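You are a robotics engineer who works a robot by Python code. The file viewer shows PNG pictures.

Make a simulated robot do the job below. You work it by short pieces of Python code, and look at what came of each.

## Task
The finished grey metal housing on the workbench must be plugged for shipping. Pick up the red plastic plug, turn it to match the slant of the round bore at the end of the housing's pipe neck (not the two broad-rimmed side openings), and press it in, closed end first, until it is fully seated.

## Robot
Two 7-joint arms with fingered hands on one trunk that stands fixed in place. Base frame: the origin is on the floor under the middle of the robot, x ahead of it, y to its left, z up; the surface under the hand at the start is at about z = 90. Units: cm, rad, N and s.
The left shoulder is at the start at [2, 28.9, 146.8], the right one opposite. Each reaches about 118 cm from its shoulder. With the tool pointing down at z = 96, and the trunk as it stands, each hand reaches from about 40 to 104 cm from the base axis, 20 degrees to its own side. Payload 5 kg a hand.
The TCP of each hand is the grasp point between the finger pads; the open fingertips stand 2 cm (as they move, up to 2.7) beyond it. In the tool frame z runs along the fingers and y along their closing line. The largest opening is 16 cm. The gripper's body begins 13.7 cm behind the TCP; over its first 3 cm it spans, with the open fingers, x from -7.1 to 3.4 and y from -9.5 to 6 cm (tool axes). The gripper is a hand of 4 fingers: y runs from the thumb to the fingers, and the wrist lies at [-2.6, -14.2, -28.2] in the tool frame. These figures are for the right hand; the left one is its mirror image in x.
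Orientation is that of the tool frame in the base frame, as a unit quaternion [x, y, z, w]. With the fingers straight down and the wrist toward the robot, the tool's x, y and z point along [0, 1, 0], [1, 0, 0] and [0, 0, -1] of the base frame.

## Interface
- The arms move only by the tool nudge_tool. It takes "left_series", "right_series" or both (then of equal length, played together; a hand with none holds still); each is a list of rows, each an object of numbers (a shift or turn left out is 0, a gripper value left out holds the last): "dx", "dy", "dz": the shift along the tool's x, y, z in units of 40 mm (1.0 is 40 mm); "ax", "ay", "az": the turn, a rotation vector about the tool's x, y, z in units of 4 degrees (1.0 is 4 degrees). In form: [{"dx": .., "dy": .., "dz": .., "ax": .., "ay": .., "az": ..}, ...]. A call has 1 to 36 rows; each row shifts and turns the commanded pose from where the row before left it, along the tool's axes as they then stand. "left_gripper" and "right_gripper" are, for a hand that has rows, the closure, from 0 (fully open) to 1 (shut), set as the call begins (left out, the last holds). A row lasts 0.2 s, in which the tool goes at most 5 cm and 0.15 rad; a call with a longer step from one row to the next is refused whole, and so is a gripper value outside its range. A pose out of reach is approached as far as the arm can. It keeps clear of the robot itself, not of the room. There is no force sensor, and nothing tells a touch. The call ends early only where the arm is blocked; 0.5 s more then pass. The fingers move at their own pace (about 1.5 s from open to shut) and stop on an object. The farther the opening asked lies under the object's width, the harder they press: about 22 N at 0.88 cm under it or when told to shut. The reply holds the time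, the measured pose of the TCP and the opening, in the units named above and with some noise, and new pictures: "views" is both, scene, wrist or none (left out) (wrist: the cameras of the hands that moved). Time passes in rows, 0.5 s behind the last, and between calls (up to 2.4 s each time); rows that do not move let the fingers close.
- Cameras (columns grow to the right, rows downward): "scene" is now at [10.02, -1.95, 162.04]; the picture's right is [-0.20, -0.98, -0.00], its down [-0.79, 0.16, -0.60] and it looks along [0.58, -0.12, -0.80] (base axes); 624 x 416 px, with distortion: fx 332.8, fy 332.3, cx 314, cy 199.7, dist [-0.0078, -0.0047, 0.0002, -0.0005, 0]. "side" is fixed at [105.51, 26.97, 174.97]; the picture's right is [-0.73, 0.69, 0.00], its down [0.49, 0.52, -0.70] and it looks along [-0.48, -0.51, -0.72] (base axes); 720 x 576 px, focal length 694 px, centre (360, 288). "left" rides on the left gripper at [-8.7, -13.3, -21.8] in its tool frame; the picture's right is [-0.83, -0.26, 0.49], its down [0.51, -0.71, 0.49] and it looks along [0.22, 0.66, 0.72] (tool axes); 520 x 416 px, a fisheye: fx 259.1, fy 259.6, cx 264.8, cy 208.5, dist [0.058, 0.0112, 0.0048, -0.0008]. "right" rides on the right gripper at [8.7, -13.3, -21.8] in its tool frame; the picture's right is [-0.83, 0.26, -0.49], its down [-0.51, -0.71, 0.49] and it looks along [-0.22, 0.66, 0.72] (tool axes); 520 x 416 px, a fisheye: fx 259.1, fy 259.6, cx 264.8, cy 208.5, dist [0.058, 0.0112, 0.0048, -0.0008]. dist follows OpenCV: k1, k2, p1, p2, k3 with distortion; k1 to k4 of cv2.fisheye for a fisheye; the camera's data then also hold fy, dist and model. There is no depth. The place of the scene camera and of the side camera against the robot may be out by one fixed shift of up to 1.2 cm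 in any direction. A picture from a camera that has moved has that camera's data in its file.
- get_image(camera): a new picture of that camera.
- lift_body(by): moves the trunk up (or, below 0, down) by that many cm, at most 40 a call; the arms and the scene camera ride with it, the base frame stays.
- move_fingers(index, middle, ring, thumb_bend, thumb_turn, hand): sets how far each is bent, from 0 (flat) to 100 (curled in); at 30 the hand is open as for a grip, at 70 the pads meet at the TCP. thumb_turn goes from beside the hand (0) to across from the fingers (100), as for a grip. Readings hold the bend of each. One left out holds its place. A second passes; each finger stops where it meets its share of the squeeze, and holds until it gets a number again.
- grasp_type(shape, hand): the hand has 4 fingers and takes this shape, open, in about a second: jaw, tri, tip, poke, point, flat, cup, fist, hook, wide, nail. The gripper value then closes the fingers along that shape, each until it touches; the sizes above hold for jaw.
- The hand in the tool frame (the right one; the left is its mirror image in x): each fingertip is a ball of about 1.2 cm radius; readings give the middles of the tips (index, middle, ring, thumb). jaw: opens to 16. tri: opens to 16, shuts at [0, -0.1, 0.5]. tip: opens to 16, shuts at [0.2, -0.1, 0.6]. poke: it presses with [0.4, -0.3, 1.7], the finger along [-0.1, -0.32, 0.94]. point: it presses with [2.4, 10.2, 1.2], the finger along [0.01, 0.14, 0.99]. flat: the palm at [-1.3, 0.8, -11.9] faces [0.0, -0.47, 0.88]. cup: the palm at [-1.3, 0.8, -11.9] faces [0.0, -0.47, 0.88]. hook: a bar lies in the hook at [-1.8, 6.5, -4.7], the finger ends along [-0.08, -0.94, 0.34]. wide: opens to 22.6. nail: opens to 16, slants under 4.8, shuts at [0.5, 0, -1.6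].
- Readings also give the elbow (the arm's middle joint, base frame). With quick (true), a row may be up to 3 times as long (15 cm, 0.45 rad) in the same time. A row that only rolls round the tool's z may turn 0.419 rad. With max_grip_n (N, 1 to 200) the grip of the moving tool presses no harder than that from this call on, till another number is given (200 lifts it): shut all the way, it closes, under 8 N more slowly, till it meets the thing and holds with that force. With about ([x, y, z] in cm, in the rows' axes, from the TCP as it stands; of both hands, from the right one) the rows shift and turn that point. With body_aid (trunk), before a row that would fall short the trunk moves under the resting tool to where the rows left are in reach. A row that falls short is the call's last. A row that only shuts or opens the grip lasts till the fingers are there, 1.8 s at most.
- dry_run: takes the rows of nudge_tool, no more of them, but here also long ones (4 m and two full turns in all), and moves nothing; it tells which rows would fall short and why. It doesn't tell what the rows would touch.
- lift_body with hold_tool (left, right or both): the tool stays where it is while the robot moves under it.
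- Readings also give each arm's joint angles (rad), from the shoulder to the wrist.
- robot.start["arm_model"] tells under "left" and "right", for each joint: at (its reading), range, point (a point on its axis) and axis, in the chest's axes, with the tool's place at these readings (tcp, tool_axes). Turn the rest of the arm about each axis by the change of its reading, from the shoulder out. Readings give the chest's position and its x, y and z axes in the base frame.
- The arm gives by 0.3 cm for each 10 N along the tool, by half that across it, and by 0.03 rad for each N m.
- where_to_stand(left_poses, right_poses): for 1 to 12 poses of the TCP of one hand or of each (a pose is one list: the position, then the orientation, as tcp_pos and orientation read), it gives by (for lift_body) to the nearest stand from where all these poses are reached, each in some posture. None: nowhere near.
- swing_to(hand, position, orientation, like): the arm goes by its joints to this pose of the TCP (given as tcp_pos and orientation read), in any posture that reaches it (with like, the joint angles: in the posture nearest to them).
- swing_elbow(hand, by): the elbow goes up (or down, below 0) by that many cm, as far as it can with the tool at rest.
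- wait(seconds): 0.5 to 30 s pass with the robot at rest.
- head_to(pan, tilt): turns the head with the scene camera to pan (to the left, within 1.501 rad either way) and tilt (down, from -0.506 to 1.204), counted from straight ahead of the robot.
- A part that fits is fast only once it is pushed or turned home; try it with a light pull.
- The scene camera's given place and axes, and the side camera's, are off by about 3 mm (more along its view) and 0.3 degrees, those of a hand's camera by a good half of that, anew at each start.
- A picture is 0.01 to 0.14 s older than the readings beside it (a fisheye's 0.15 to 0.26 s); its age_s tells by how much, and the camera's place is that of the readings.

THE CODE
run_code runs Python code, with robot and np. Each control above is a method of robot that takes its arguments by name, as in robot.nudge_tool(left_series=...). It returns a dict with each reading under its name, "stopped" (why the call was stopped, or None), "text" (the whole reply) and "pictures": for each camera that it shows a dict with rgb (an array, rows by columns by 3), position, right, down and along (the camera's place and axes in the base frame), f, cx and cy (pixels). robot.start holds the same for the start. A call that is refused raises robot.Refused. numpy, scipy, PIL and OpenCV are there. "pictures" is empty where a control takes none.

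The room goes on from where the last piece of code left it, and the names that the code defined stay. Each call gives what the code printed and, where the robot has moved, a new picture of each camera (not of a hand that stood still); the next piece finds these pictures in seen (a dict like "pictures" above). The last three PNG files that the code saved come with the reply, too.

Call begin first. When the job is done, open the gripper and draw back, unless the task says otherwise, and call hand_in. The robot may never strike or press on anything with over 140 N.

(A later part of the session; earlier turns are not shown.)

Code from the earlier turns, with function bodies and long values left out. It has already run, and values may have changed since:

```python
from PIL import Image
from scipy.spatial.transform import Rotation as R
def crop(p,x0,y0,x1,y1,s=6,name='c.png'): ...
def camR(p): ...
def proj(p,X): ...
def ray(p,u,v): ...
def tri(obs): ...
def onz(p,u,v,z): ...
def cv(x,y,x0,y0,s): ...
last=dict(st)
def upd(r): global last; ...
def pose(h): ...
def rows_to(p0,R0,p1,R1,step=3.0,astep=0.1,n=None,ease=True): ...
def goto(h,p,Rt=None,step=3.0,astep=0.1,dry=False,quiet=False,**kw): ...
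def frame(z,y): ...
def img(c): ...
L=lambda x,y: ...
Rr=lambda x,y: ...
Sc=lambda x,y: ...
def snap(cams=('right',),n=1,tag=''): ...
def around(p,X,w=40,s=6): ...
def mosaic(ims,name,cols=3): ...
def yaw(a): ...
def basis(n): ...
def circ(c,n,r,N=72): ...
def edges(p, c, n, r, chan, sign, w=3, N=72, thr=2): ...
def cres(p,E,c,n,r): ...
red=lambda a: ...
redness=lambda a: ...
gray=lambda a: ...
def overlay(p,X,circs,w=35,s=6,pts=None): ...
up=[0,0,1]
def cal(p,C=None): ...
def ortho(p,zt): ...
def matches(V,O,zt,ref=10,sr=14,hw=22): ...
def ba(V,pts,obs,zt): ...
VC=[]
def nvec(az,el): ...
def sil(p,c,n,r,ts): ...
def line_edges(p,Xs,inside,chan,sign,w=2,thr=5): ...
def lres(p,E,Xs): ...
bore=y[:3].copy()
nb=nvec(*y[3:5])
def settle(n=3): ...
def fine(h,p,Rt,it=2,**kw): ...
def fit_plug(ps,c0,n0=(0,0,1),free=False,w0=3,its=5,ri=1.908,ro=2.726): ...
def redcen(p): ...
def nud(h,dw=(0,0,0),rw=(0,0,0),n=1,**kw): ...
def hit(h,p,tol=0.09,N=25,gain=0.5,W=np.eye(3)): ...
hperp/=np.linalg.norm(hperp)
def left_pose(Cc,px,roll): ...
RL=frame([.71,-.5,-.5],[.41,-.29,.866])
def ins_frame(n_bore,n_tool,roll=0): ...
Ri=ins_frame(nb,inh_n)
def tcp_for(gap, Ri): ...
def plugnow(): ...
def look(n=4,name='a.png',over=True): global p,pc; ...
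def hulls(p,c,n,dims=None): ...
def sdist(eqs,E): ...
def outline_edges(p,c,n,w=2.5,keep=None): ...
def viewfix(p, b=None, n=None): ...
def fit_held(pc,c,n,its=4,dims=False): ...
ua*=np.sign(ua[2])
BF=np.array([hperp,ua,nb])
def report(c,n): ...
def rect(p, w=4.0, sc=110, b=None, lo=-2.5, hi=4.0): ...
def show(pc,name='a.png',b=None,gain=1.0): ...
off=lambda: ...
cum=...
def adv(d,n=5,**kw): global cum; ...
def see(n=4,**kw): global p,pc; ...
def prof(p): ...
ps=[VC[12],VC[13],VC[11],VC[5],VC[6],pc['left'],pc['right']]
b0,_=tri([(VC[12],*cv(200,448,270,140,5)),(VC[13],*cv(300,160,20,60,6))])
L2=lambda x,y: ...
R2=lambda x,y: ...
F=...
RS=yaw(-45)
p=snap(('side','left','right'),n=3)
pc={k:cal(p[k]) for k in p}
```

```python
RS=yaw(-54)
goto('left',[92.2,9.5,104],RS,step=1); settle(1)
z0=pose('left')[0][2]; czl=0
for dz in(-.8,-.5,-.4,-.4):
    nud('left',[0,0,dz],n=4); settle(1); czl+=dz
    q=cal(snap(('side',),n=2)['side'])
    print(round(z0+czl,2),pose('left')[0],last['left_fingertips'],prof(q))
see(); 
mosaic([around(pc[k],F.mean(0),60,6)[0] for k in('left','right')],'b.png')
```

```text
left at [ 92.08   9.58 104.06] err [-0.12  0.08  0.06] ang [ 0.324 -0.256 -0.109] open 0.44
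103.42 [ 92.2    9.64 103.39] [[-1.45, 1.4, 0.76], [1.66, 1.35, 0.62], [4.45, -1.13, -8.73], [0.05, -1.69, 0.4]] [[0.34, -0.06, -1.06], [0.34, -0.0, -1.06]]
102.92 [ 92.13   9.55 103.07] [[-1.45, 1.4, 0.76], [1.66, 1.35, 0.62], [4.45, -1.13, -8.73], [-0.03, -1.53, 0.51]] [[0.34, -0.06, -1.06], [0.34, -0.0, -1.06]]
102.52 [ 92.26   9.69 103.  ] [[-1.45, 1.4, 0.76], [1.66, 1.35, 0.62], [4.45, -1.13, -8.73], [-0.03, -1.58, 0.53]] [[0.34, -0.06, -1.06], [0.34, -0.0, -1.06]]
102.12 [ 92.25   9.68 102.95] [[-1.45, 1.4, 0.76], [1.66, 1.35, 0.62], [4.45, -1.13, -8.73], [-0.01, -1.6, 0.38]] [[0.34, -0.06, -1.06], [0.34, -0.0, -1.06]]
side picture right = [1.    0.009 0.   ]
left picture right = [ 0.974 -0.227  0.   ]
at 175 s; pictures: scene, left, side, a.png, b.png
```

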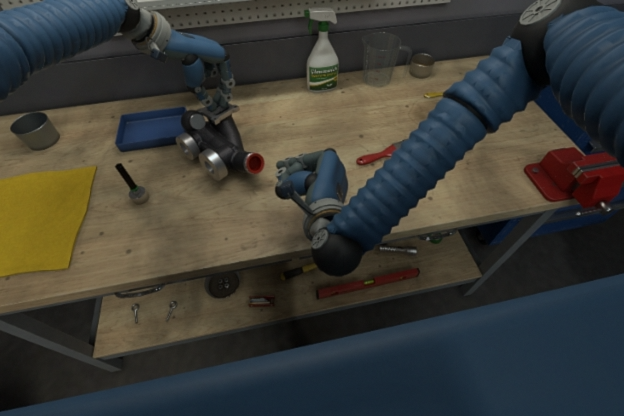

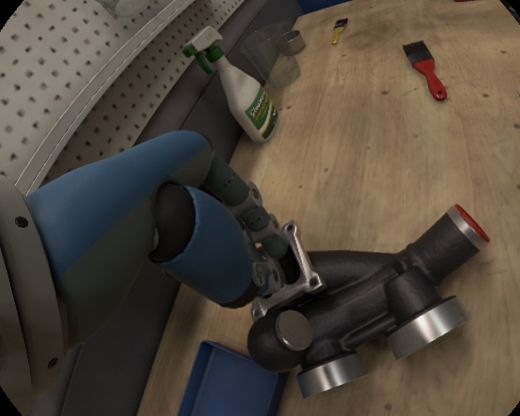

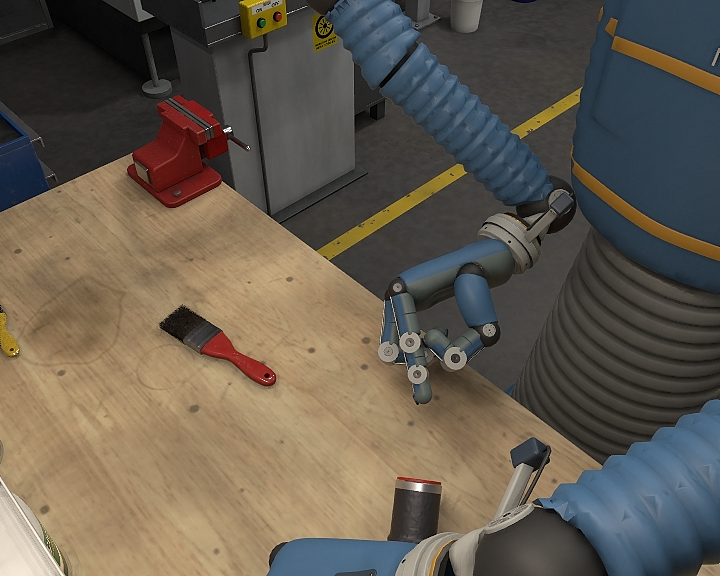

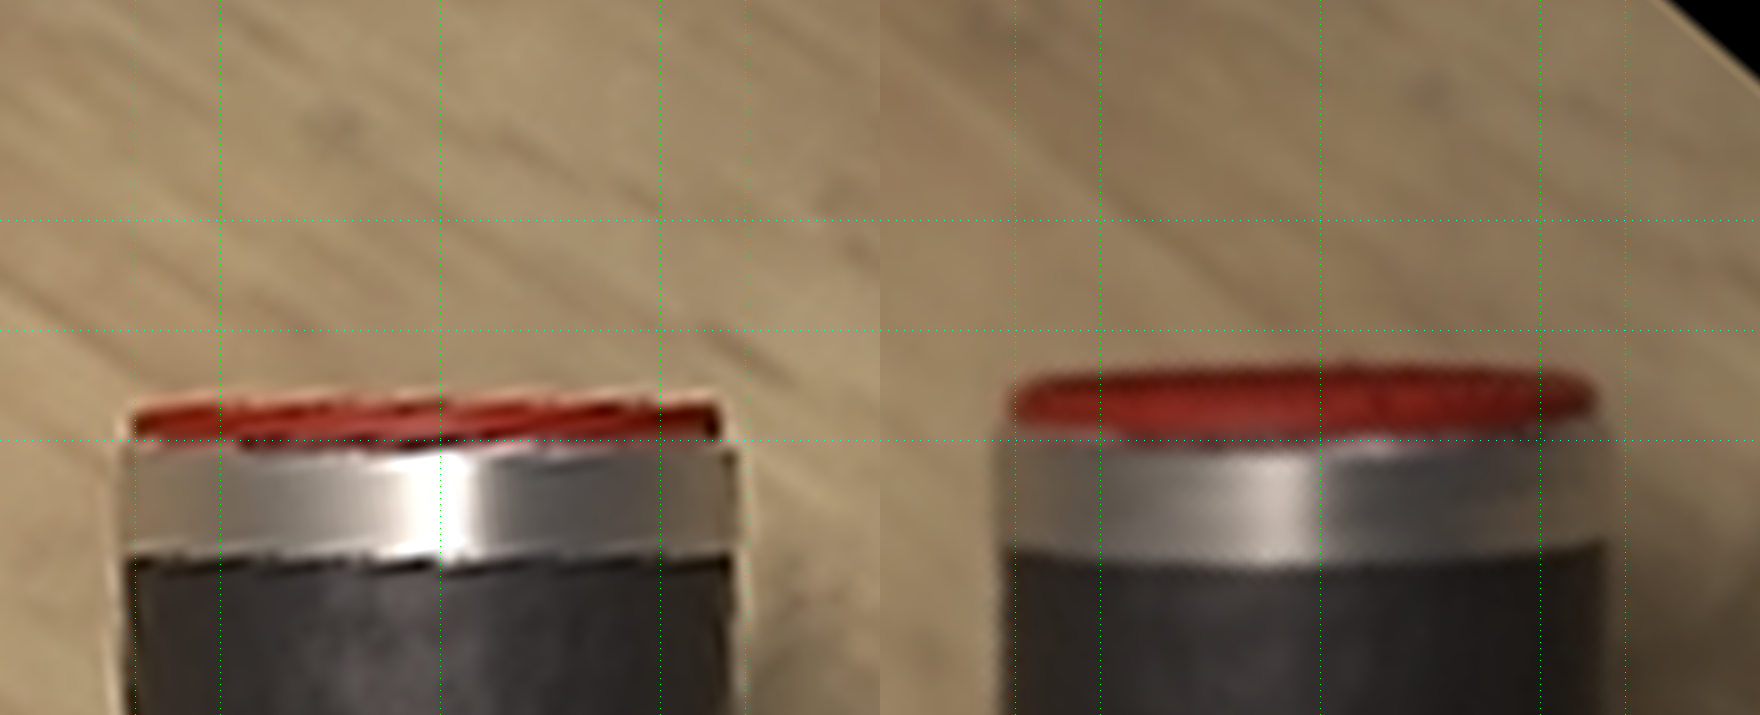

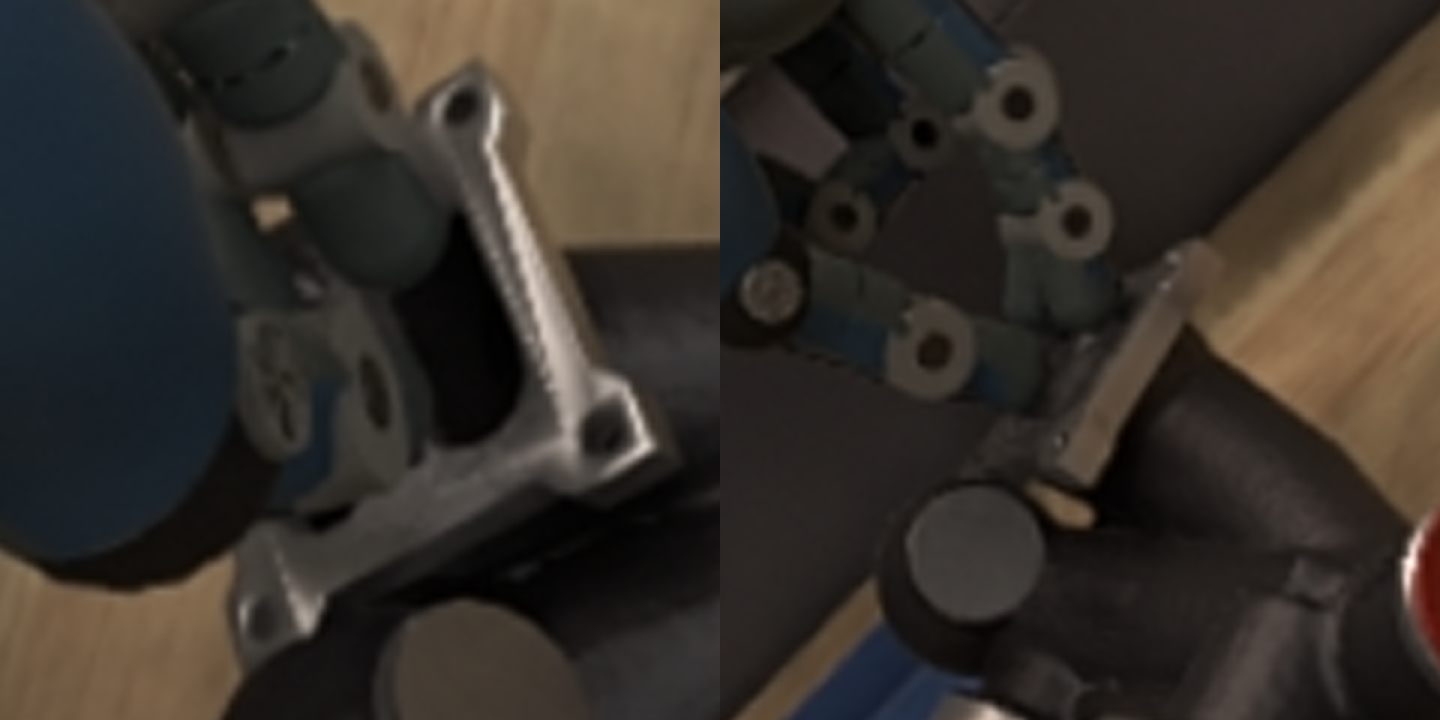

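```python
c,n_,e=fit_plug([pc['right']],bore+.35*nb,nb,w0=3); print(BF@(c-bore),e)
o,d=ray(pc['right'],*proj(pc['right'],c)[0]); c=o+d*((bore+.33*nb-o)@nb)/(d@nb); print('on plane',BF@(c-bore))
bore2=bore+BF.T@np.array([-.15,(BF@(c-bore))[1],-.07])
tipT=np.array(last['right_fingertips'][0])
def tipoff(): 
    tp,tR=pose('right'); return BF@(tp+tR.apply(last['right_fingertips'][0])-bore2)
print(tipoff())
t=tipoff(); adv([-t[0]+.1,-t[1],3-t[2]],n=7); print(tipoff())
adv([0,0,-2.4],n=8); print(tipoff())
see(b=bore2); Image.fromarray(around(pc['right'],bore2,50,9)[0]).save('b.png')
```

```text
[-0.206 -0.022 -0.087] 0.25492487042804884
on plane [-0.05   0.084  0.33 ]
[-0.5    0.239 10.875]
cmd [ 0.1  -0.25  0.12] meas [ 0.19 -0.2   0.08] ang [-0.4  0.4  0.2] 0.0 [[0.53, 0.19, 0.41], [-1.63, -0.6, -7.27], [-4.5, -1.09, -8.62], [1.18, -0.5, -6.37]]
[0.447 0.055 2.789]
cmd [ 0.1  -0.25 -2.28] meas [ 0.2  -0.24 -2.07] ang [-0.5  0.4  0.1] 0.0 [[0.53, 0.19, 0.41], [-1.63, -0.6, -7.27], [-4.5, -1.09, -8.62], [1.18, -0.5, -6.37]]
[0.455 0.014 0.639]
side picture right = [1.    0.007 0.   ]
left picture right = [ 0.973 -0.231 -0.   ]
at 180 s; pictures: scene, right, side, a.png, b.png
```

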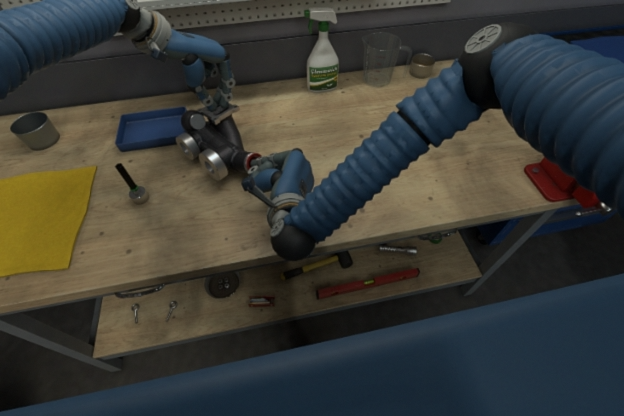

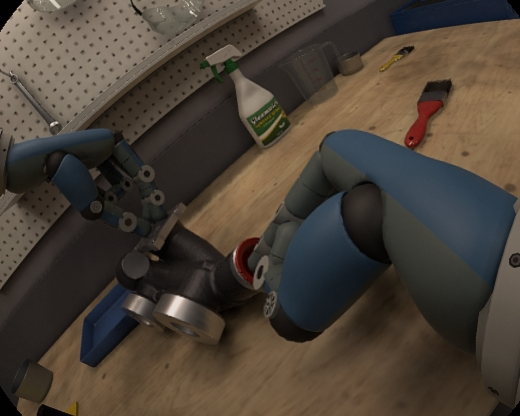

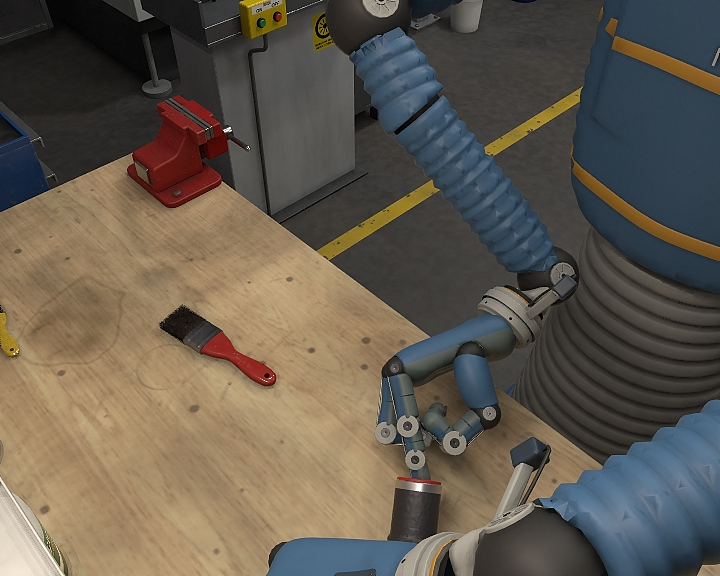

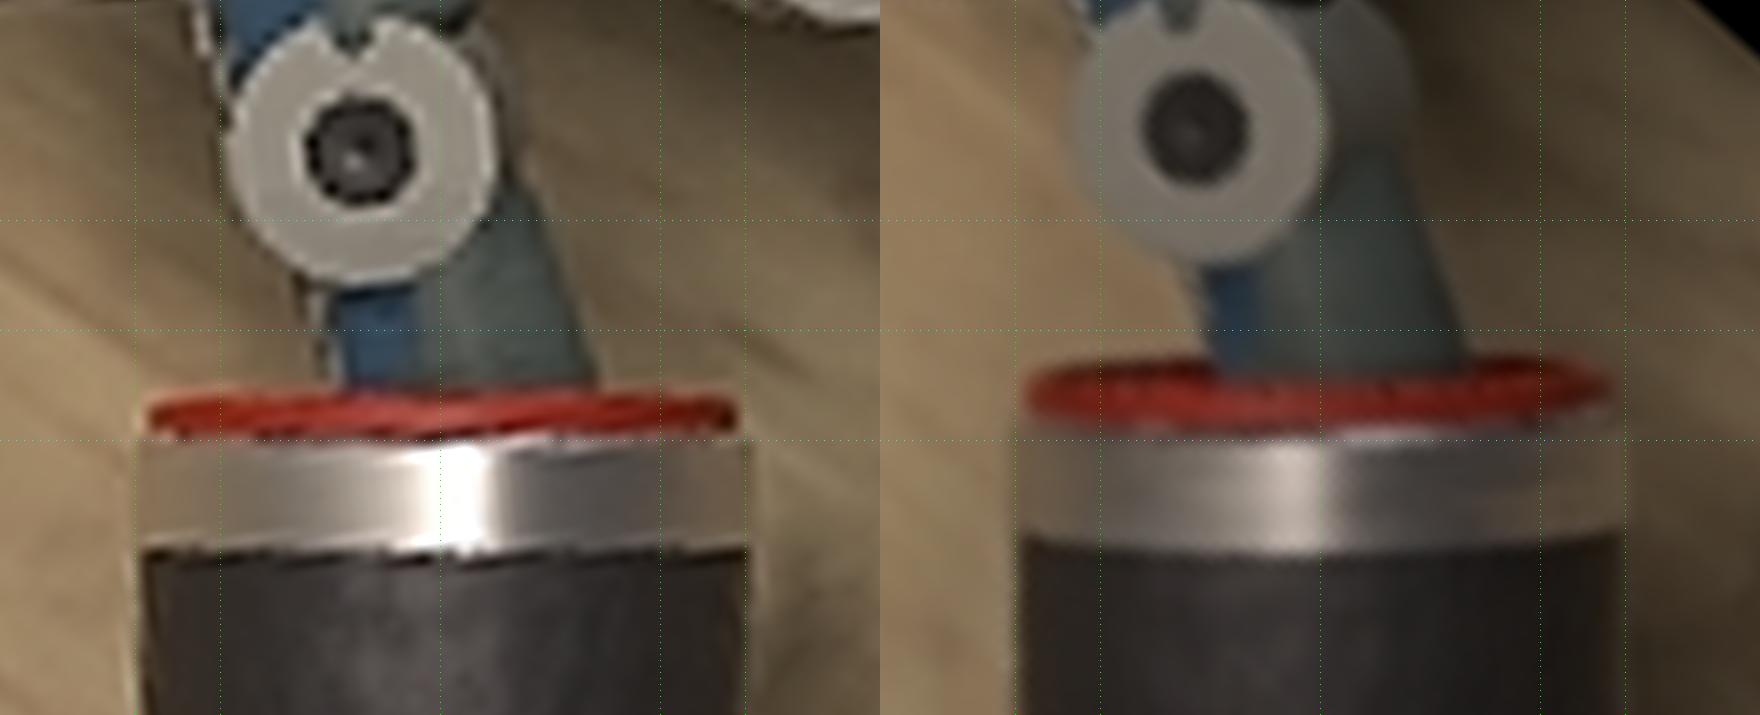

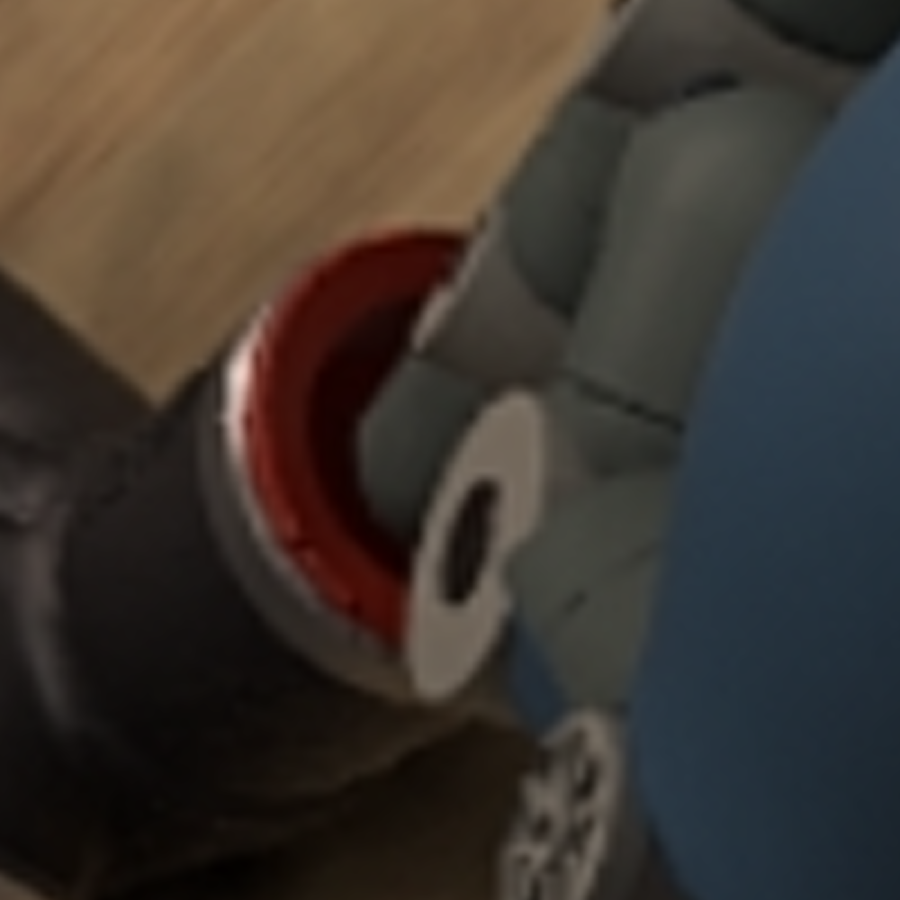

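```python
def prof2(p,b):
    im,g,xs,ys=rect(p,sc=100,lo=-1.8,hi=1.2,b=b); a=im.astype(float); out=[]
    for x0,x1 in((-2.3,-1.6),(1.7,2.4)):
        m=(xs>x0)&(xs<x1); r=redness(a[:,m]).mean(1); gr=gray(a[:,m]).mean(1)
        w=np.clip(r-5,0,None); cen=(w*ys).sum()/w.sum()
        k=(ys<-.6); band=ys[k][np.argmin(np.gradient(gr)[k])]
        out+=[round(cen-band,3),round(band,2)]
    return np.array(out).tolist()
print('flange mid over band edge, band edge:',prof2(pc['side'],bore2)); ims=[]
for i in range(9):
    adv([0,0,-.3],n=3); give=off()[2]-cum[2]
    q=cal(snap(('side',),n=3)['side']); pr=prof2(q,bore2); print('   give',round(give,2),pr,tipoff(),pose('left')[0])
    ims.append(rect(q,lo=-1.3,hi=1.0,b=bore2,sc=80)[0])
    if give>1.2 or pr[1]<-1.45: break
mosaic(ims,'b.png',2); see(b=bore2)
```

```text
flange mid over band edge, band edge: [1.22, -0.99, 1.235, -0.99]
cmd [ 0.1  -0.25 -2.58] meas [ 0.2  -0.1  -2.55] ang [-0.5  0.4  0.1] 0.0 [[0.53, 0.19, 0.41], [-1.63, -0.6, -7.27], [-4.5, -1.09, -8.62], [1.18, -0.5, -6.37]]
   give 0.03 [1.22, -0.99, 1.221, -0.98] [0.454 0.153 0.156] [ 92.34   9.59 102.97]
cmd [ 0.1  -0.25 -2.88] meas [ 0.13 -0.34 -2.84] ang [-0.5  0.5  0. ] 0.0 [[0.47, 0.1, 0.56], [-1.63, -0.6, -7.27], [-4.5, -1.09, -8.62], [1.12, -0.53, -6.62]]
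   give 0.04 [1.217, -0.99, 1.228, -0.99] [ 0.473 -0.141 -0.278] [ 92.24   9.5  103.08]
cmd [ 0.1  -0.25 -3.18] meas [ 0.07 -0.28 -2.76] ang [-0.7  0.5  0.1] 0.0 [[0.49, 0.02, 0.57], [-1.63, -0.6, -7.27], [-4.5, -1.09, -8.62], [1.12, -0.53, -6.62]]
   give 0.42 [1.227, -1.0, 1.217, -0.99] [ 0.495 -0.061 -0.207] [ 92.22   9.51 103.05]
cmd [ 0.1  -0.25 -3.48] meas [-0.32 -0.35 -2.96] ang [-0.8  0.6  0.2] 0.0 [[0.62, -0.36, 0.26], [-1.63, -0.6, -7.27], [-4.5, -1.09, -8.62], [1.12, -0.53, -6.62]]
   give 0.52 [1.223, -1.0, 1.212, -0.99] [ 0.482 -0.006 -0.094] [ 92.44   9.49 103.01]
cmd [ 0.1  -0.25 -3.78] meas [-0.13 -0.3  -3.24] ang [-0.5  0.7  0.2] 0.0 [[0.75, -0.86, 0.08], [-1.63, -0.6, -7.27], [-4.5, -1.09, -8.62], [1.12, -0.53, -6.62]]
   give 0.54 [1.22, -1.08, 1.222, -1.11] [ 1.173  0.182 -0.185] [ 92.43   9.51 103.01]
cmd [ 0.1  -0.25 -4.08] meas [-0.12 -0.3  -3.53] ang [-0.4  0.8  0.3] 0.0 [[0.81, -1.09, -0.08], [-1.63, -0.6, -7.27], [-4.5, -1.09, -8.62], [1.12, -0.53, -6.62]]
   give 0.55 [1.211, -1.15, 1.22, -1.23] [ 1.404  0.237 -0.31 ] [ 92.48   9.51 102.99]
cmd [ 0.1  -0.25 -4.38] meas [ 0.   -0.22 -3.69] ang [-0.1  0.9  0.1] 0.0 [[0.78, -1.18, -0.15], [-1.63, -0.6, -7.27], [-4.5, -1.09, -8.62], [1.08, -0.53, -6.45]]
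   give 0.68 [1.213, -1.21, 1.224, -1.32] [ 1.618  0.289 -0.394] [ 92.44   9.65 102.95]
cmd [ 0.1  -0.25 -4.68] meas [-0.13 -0.3  -3.82] ang [-0.1  1.2  0.3] 0.0 [[0.81, -1.15, -0.18], [-1.63, -0.6, -7.27], [-4.5, -1.09, -8.62], [1.09, -0.57, -6.5]]
   give 0.86 [1.207, -1.21, 1.227, -1.32] [ 1.451  0.24  -0.488] [ 92.51   9.41 103.07]
cmd [ 0.1  -0.25 -4.98] meas [-0.24 -0.35 -4.1 ] ang [-0.   1.3  0.2] 0.0 [[0.87, -1.4, -0.28], [-1.63, -0.6, -7.27], [-4.5, -1.09, -8.62], [1.09, -0.47, -6.47]]
   give 0.87 [1.21, -1.34, 1.232, -1.48] [ 1.587  0.243 -0.662] [ 92.53   9.39 103.04]
side picture right = [1.    0.007 0.   ]
left picture right = [ 0.973 -0.231  0.   ]
at 195 s; pictures: scene, right, side, b.png, a.png
```

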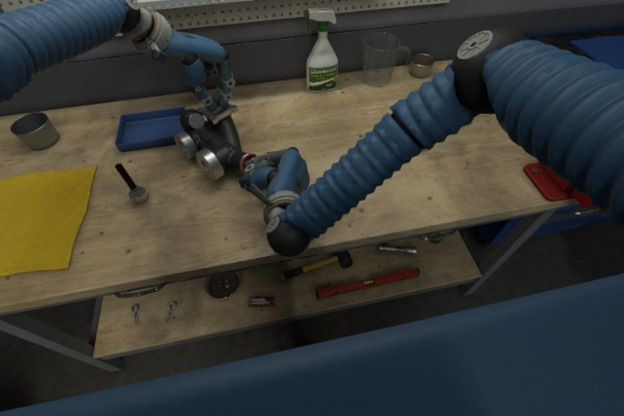

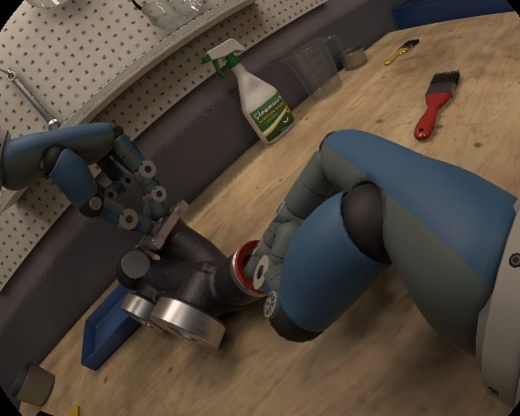

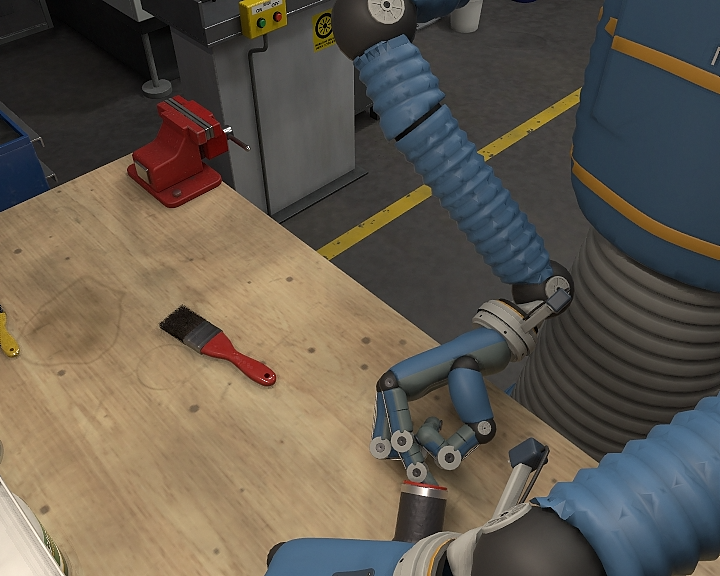

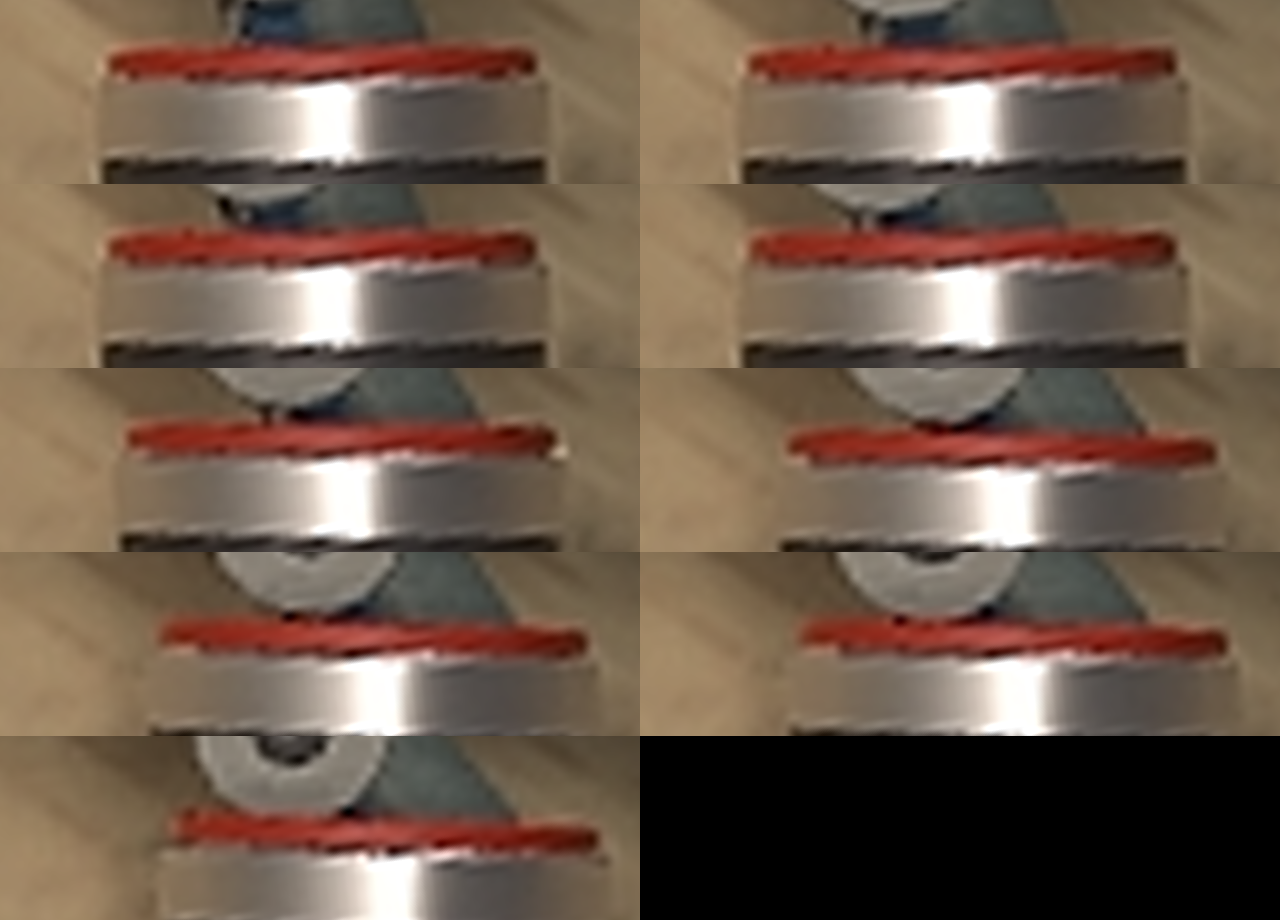

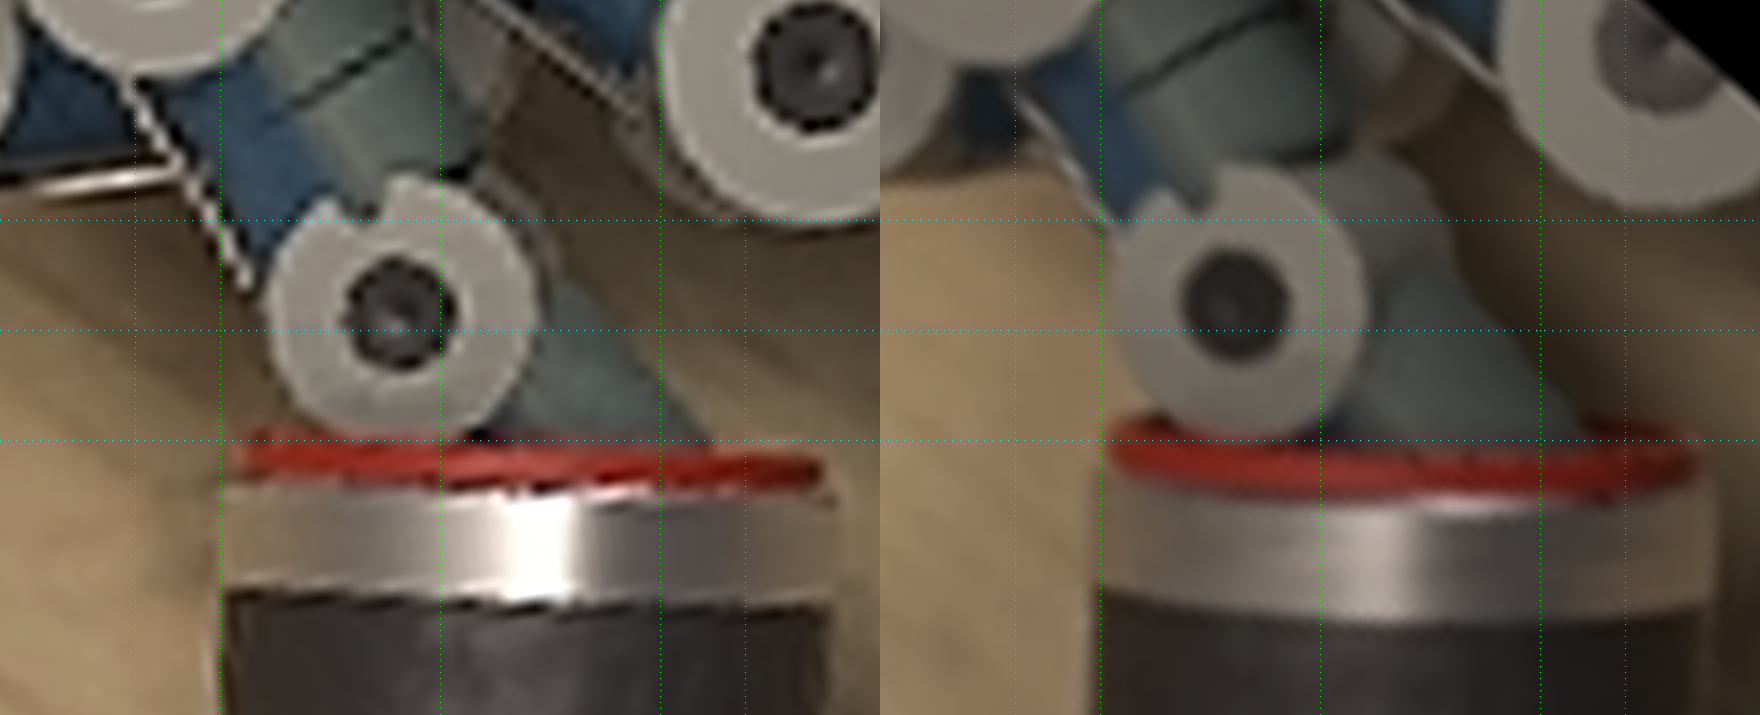

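```python
adv([0.2,0,1.8],n=6); adv([0.3,0,1.5],n=5); adv([0,0,7],n=7)
nud('left',[0,0,1.5],n=4); nud('left',[0,0,5],n=4); settle(1)
p=snap(('side','left','right'),n=4); pc={k:cal(p[k]) for k in p}
bg=bore2+BF.T@np.array([.8,0,-.4])
c,n_,e=fit_plug([pc['right']],bg+.35*nb,nb,w0=3); print(BF@(c-bore),e)
show(pc,b=bg); print(prof2(pc['side'],bg))
```

```text
cmd [ 0.3  -0.25 -3.18] meas [ 0.42 -0.15 -3.22] ang [-0.5  0.5  0.1] 0.0 [[0.47, 0.1, 0.51], [-1.63, -0.6, -7.27], [-4.5, -1.09, -8.62], [1.1, -0.62, -6.53]]
cmd [ 0.6  -0.25 -1.68] meas [ 0.59 -0.1  -1.62] ang [-0.4  0.3  0.1] 0.0 [[0.47, 0.1, 0.51], [-1.63, -0.6, -7.27], [-4.5, -1.09, -8.62], [1.08, -0.61, -6.39]]
cmd [ 0.6  -0.25  5.32] meas [ 0.48 -0.22  5.33] ang [-0.4  0.4  0. ] 0.0 [[0.47, 0.1, 0.51], [-1.63, -0.6, -7.27], [-4.5, -1.09, -8.62], [1.08, -0.61, -6.39]]
[ 0.603  0.358 -0.089] 0.34126117704320774
side picture right = [1.    0.016 0.   ]
left picture right = [ 0.981 -0.192 -0.   ]
[1.216, -0.96, 1.53, -1.41]
at 205 s; pictures: scene, right, left, side, a.png
```

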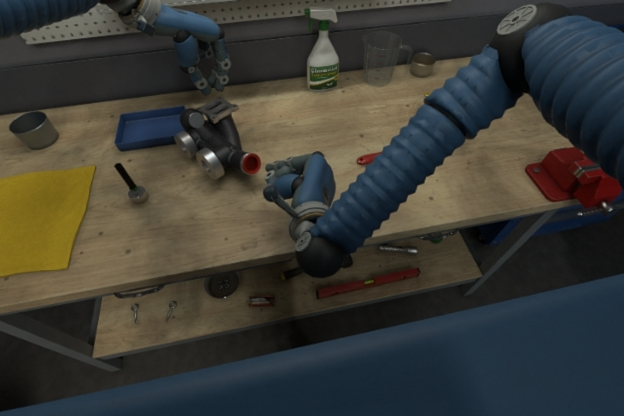

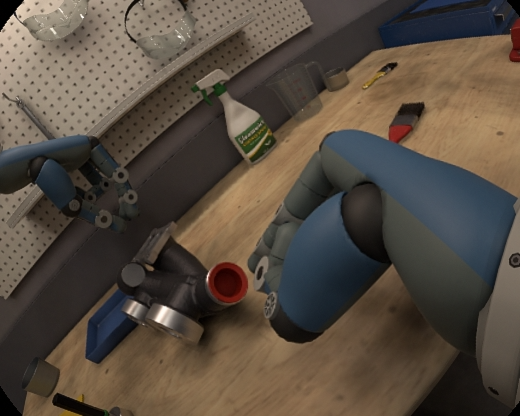

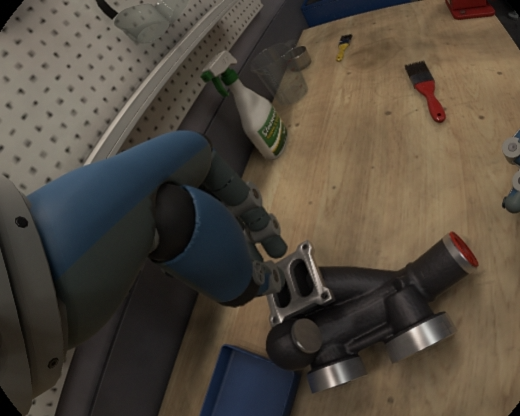

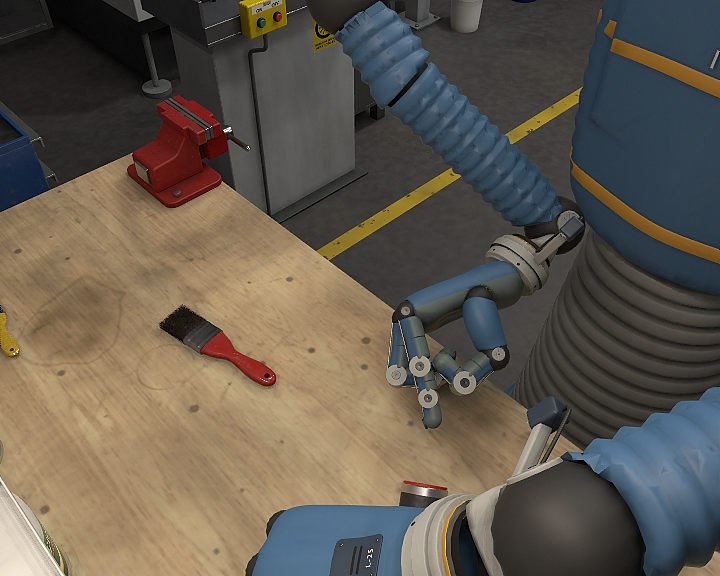

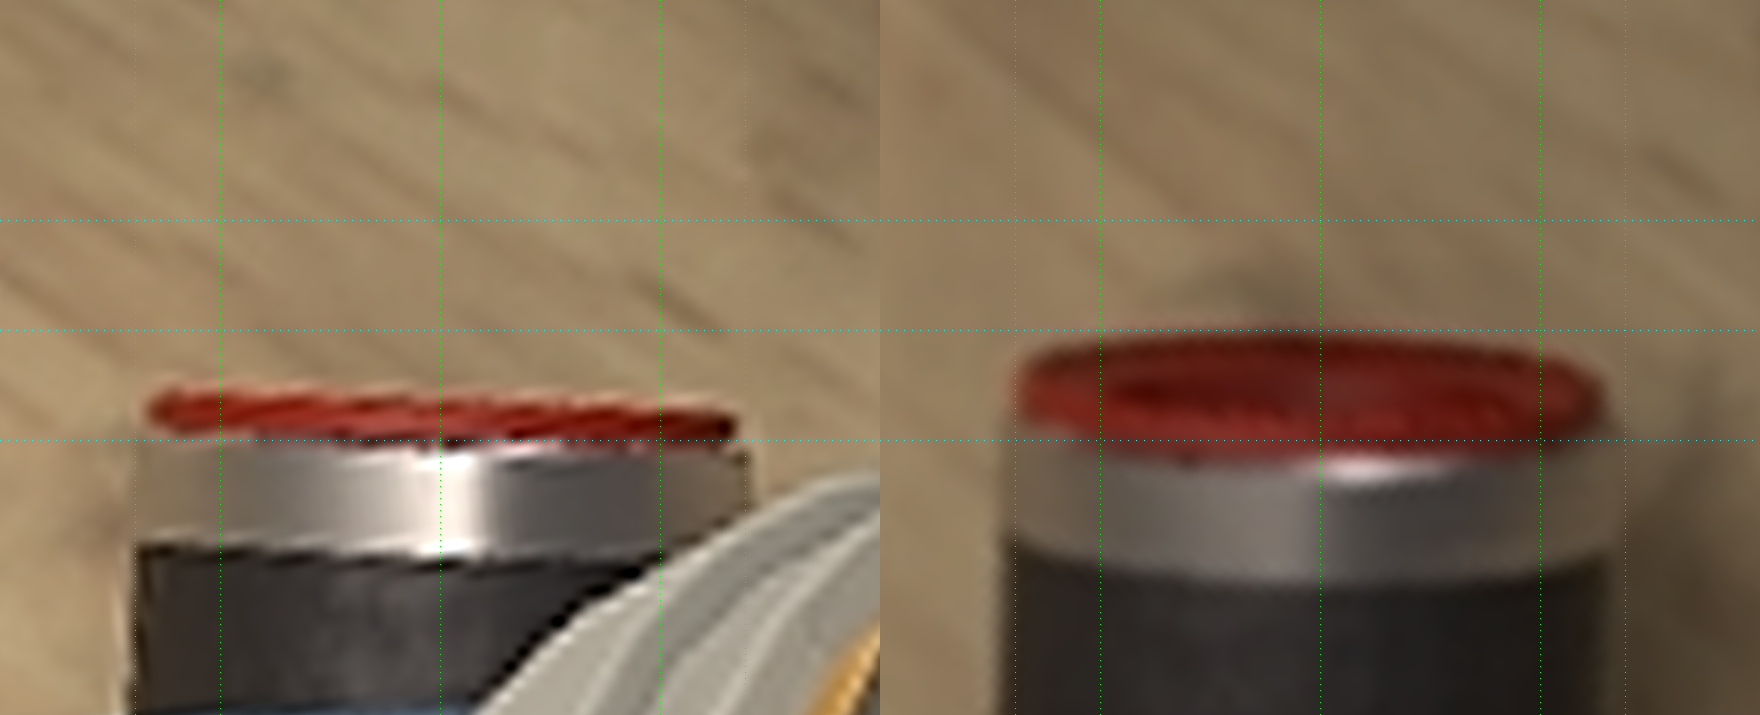

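```python
nb_old=nb.copy(); bore_old=bore.copy()
Rz=R.from_euler('z',-2.5,degrees=True)
bore=bore_old+BF.T@np.array([.8,.33,-.42]); print(bore)
nb=Rz.apply(nb); hperp=Rz.apply(hperp); ua=Rz.apply(ua); BF=np.array([hperp,ua,nb]); Ri=Rz*Ri
goto('left',[92.4,9.5,103.9],RS,step=1); settle(1); z0=pose('left')[0][2]
nud('left',[0,0,-1.0],n=5); nud('left',[0,0,-1.2],n=6); settle(1); print(z0-2.2,pose('left')[0],last['left_fingertips'])
upd(robot.grasp_type(shape='fist',hand='right')); settle(2); print(last['right_fingertips'],last['right_bend'])
goto('right',bore+5*nb-Ri.apply([-1.5,3,-1.7]),Ri,step=1); settle(1)
p=snap(('side','left','right'),n=4); pc={k:cal(p[k]) for k in p}
mosaic([rect(pc[k],w=8,sc=50,lo=-2,hi=13)[0] for k in('side','left')],'a.png',2); print(prof2(pc['side'],bore))
```

```text
[71.983  2.489 97.549]
left at [ 92.34   9.41 104.02] err [-0.06 -0.09  0.12] ang [ 0.289 -0.147 -0.109] open 0.4
101.83 [ 92.69   9.59 103.12] [[-1.45, 1.4, 0.76], [1.66, 1.35, 0.62], [4.45, -1.13, -8.73], [-0.12, -1.65, 0.53]]
[[0.95, -0.82, -9.1], [-1.68, -1.15, -9.04], [-4.5, -1.66, -9.85], [3.52, 2.66, -2.97]] [100.0, 100.0, 100.0, 84.0, 83.0]
right at [ 68.4    3.64 100.45] err [ 0.033 -0.014  0.032] ang [-0.017 -0.135  0.027] open 0.0
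[1.236, -1.44, 1.218, -1.42]
at 217 s; pictures: scene, right, left, side, a.png
```

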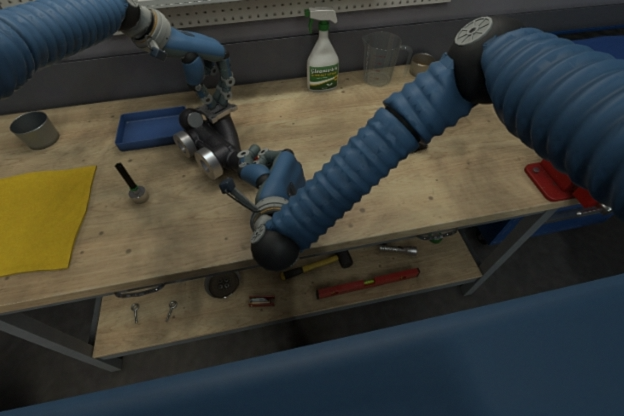

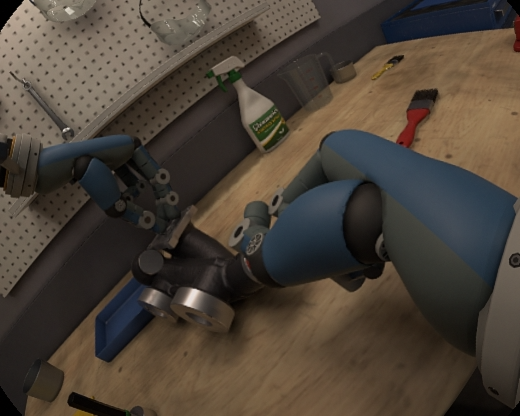

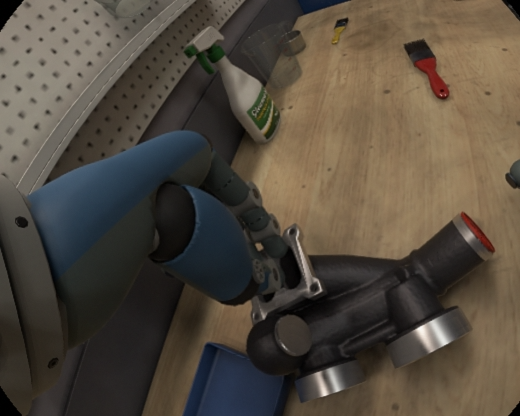

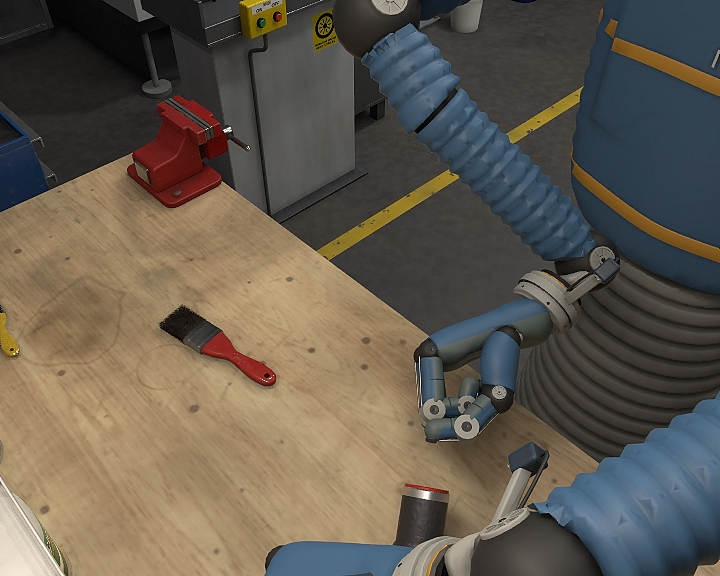

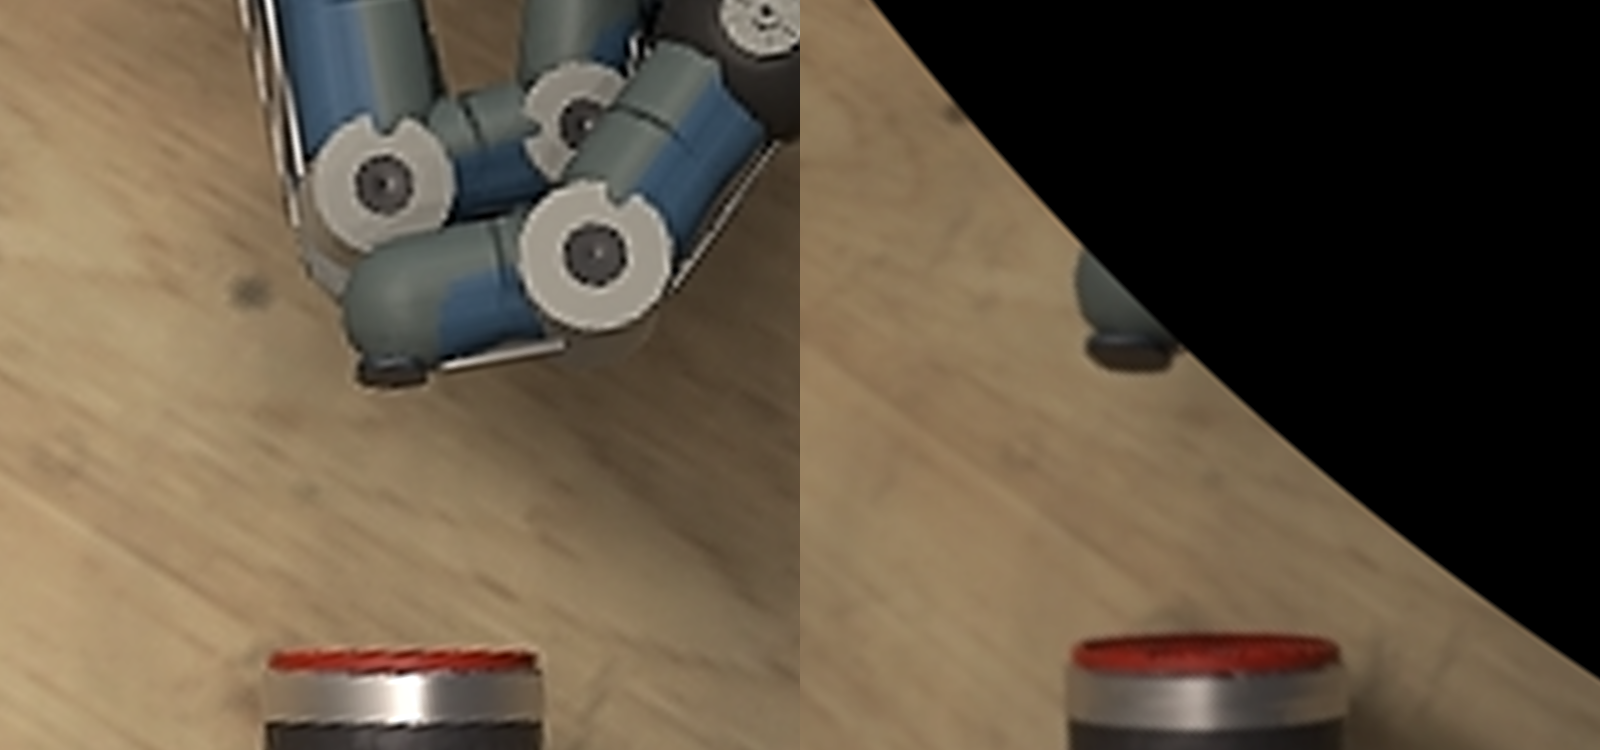

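```python
bore=bore+BF.T@np.array([.08,0.1,-.44])
Rf=Ri*R.from_euler('x',-15,degrees=True); kp=np.array([-1.6,1.5,-4.4])
goto('right',bore+4*nb-Rf.apply(kp),Rf,step=1); 
goto('right',bore+1.6*nb-Rf.apply(kp),Rf,step=.6); settle(1)
p=snap(('side','left','right'),n=4); pc={k:cal(p[k]) for k in p}
mosaic([rect(pc[k],w=6,sc=70,lo=-3,hi=7)[0] for k in('side','left')],'a.png',2); print(prof2(pc['side'],bore))
Image.fromarray(around(pc['right'],bore,70,6)[0]).save('b.png')
```

```text
right at [73.05  3.84 98.36] err [-0.067 -0.044 -0.168] ang [ 0.119  0.029 -0.082] open 0.0
right at [74.81  5.11 97.56] err [-0.047  0.     0.141] ang [ 0.053 -0.024  0.035] open 0.0
code38:6: RuntimeWarning: invalid value encountered in scalar divide
  w=np.clip(r-5,0,None); cen=(w*ys).sum()/w.sum()
[nan, -1.25, nan, -0.88]
at 224 s; pictures: scene, right, left, side, a.png, b.png
```

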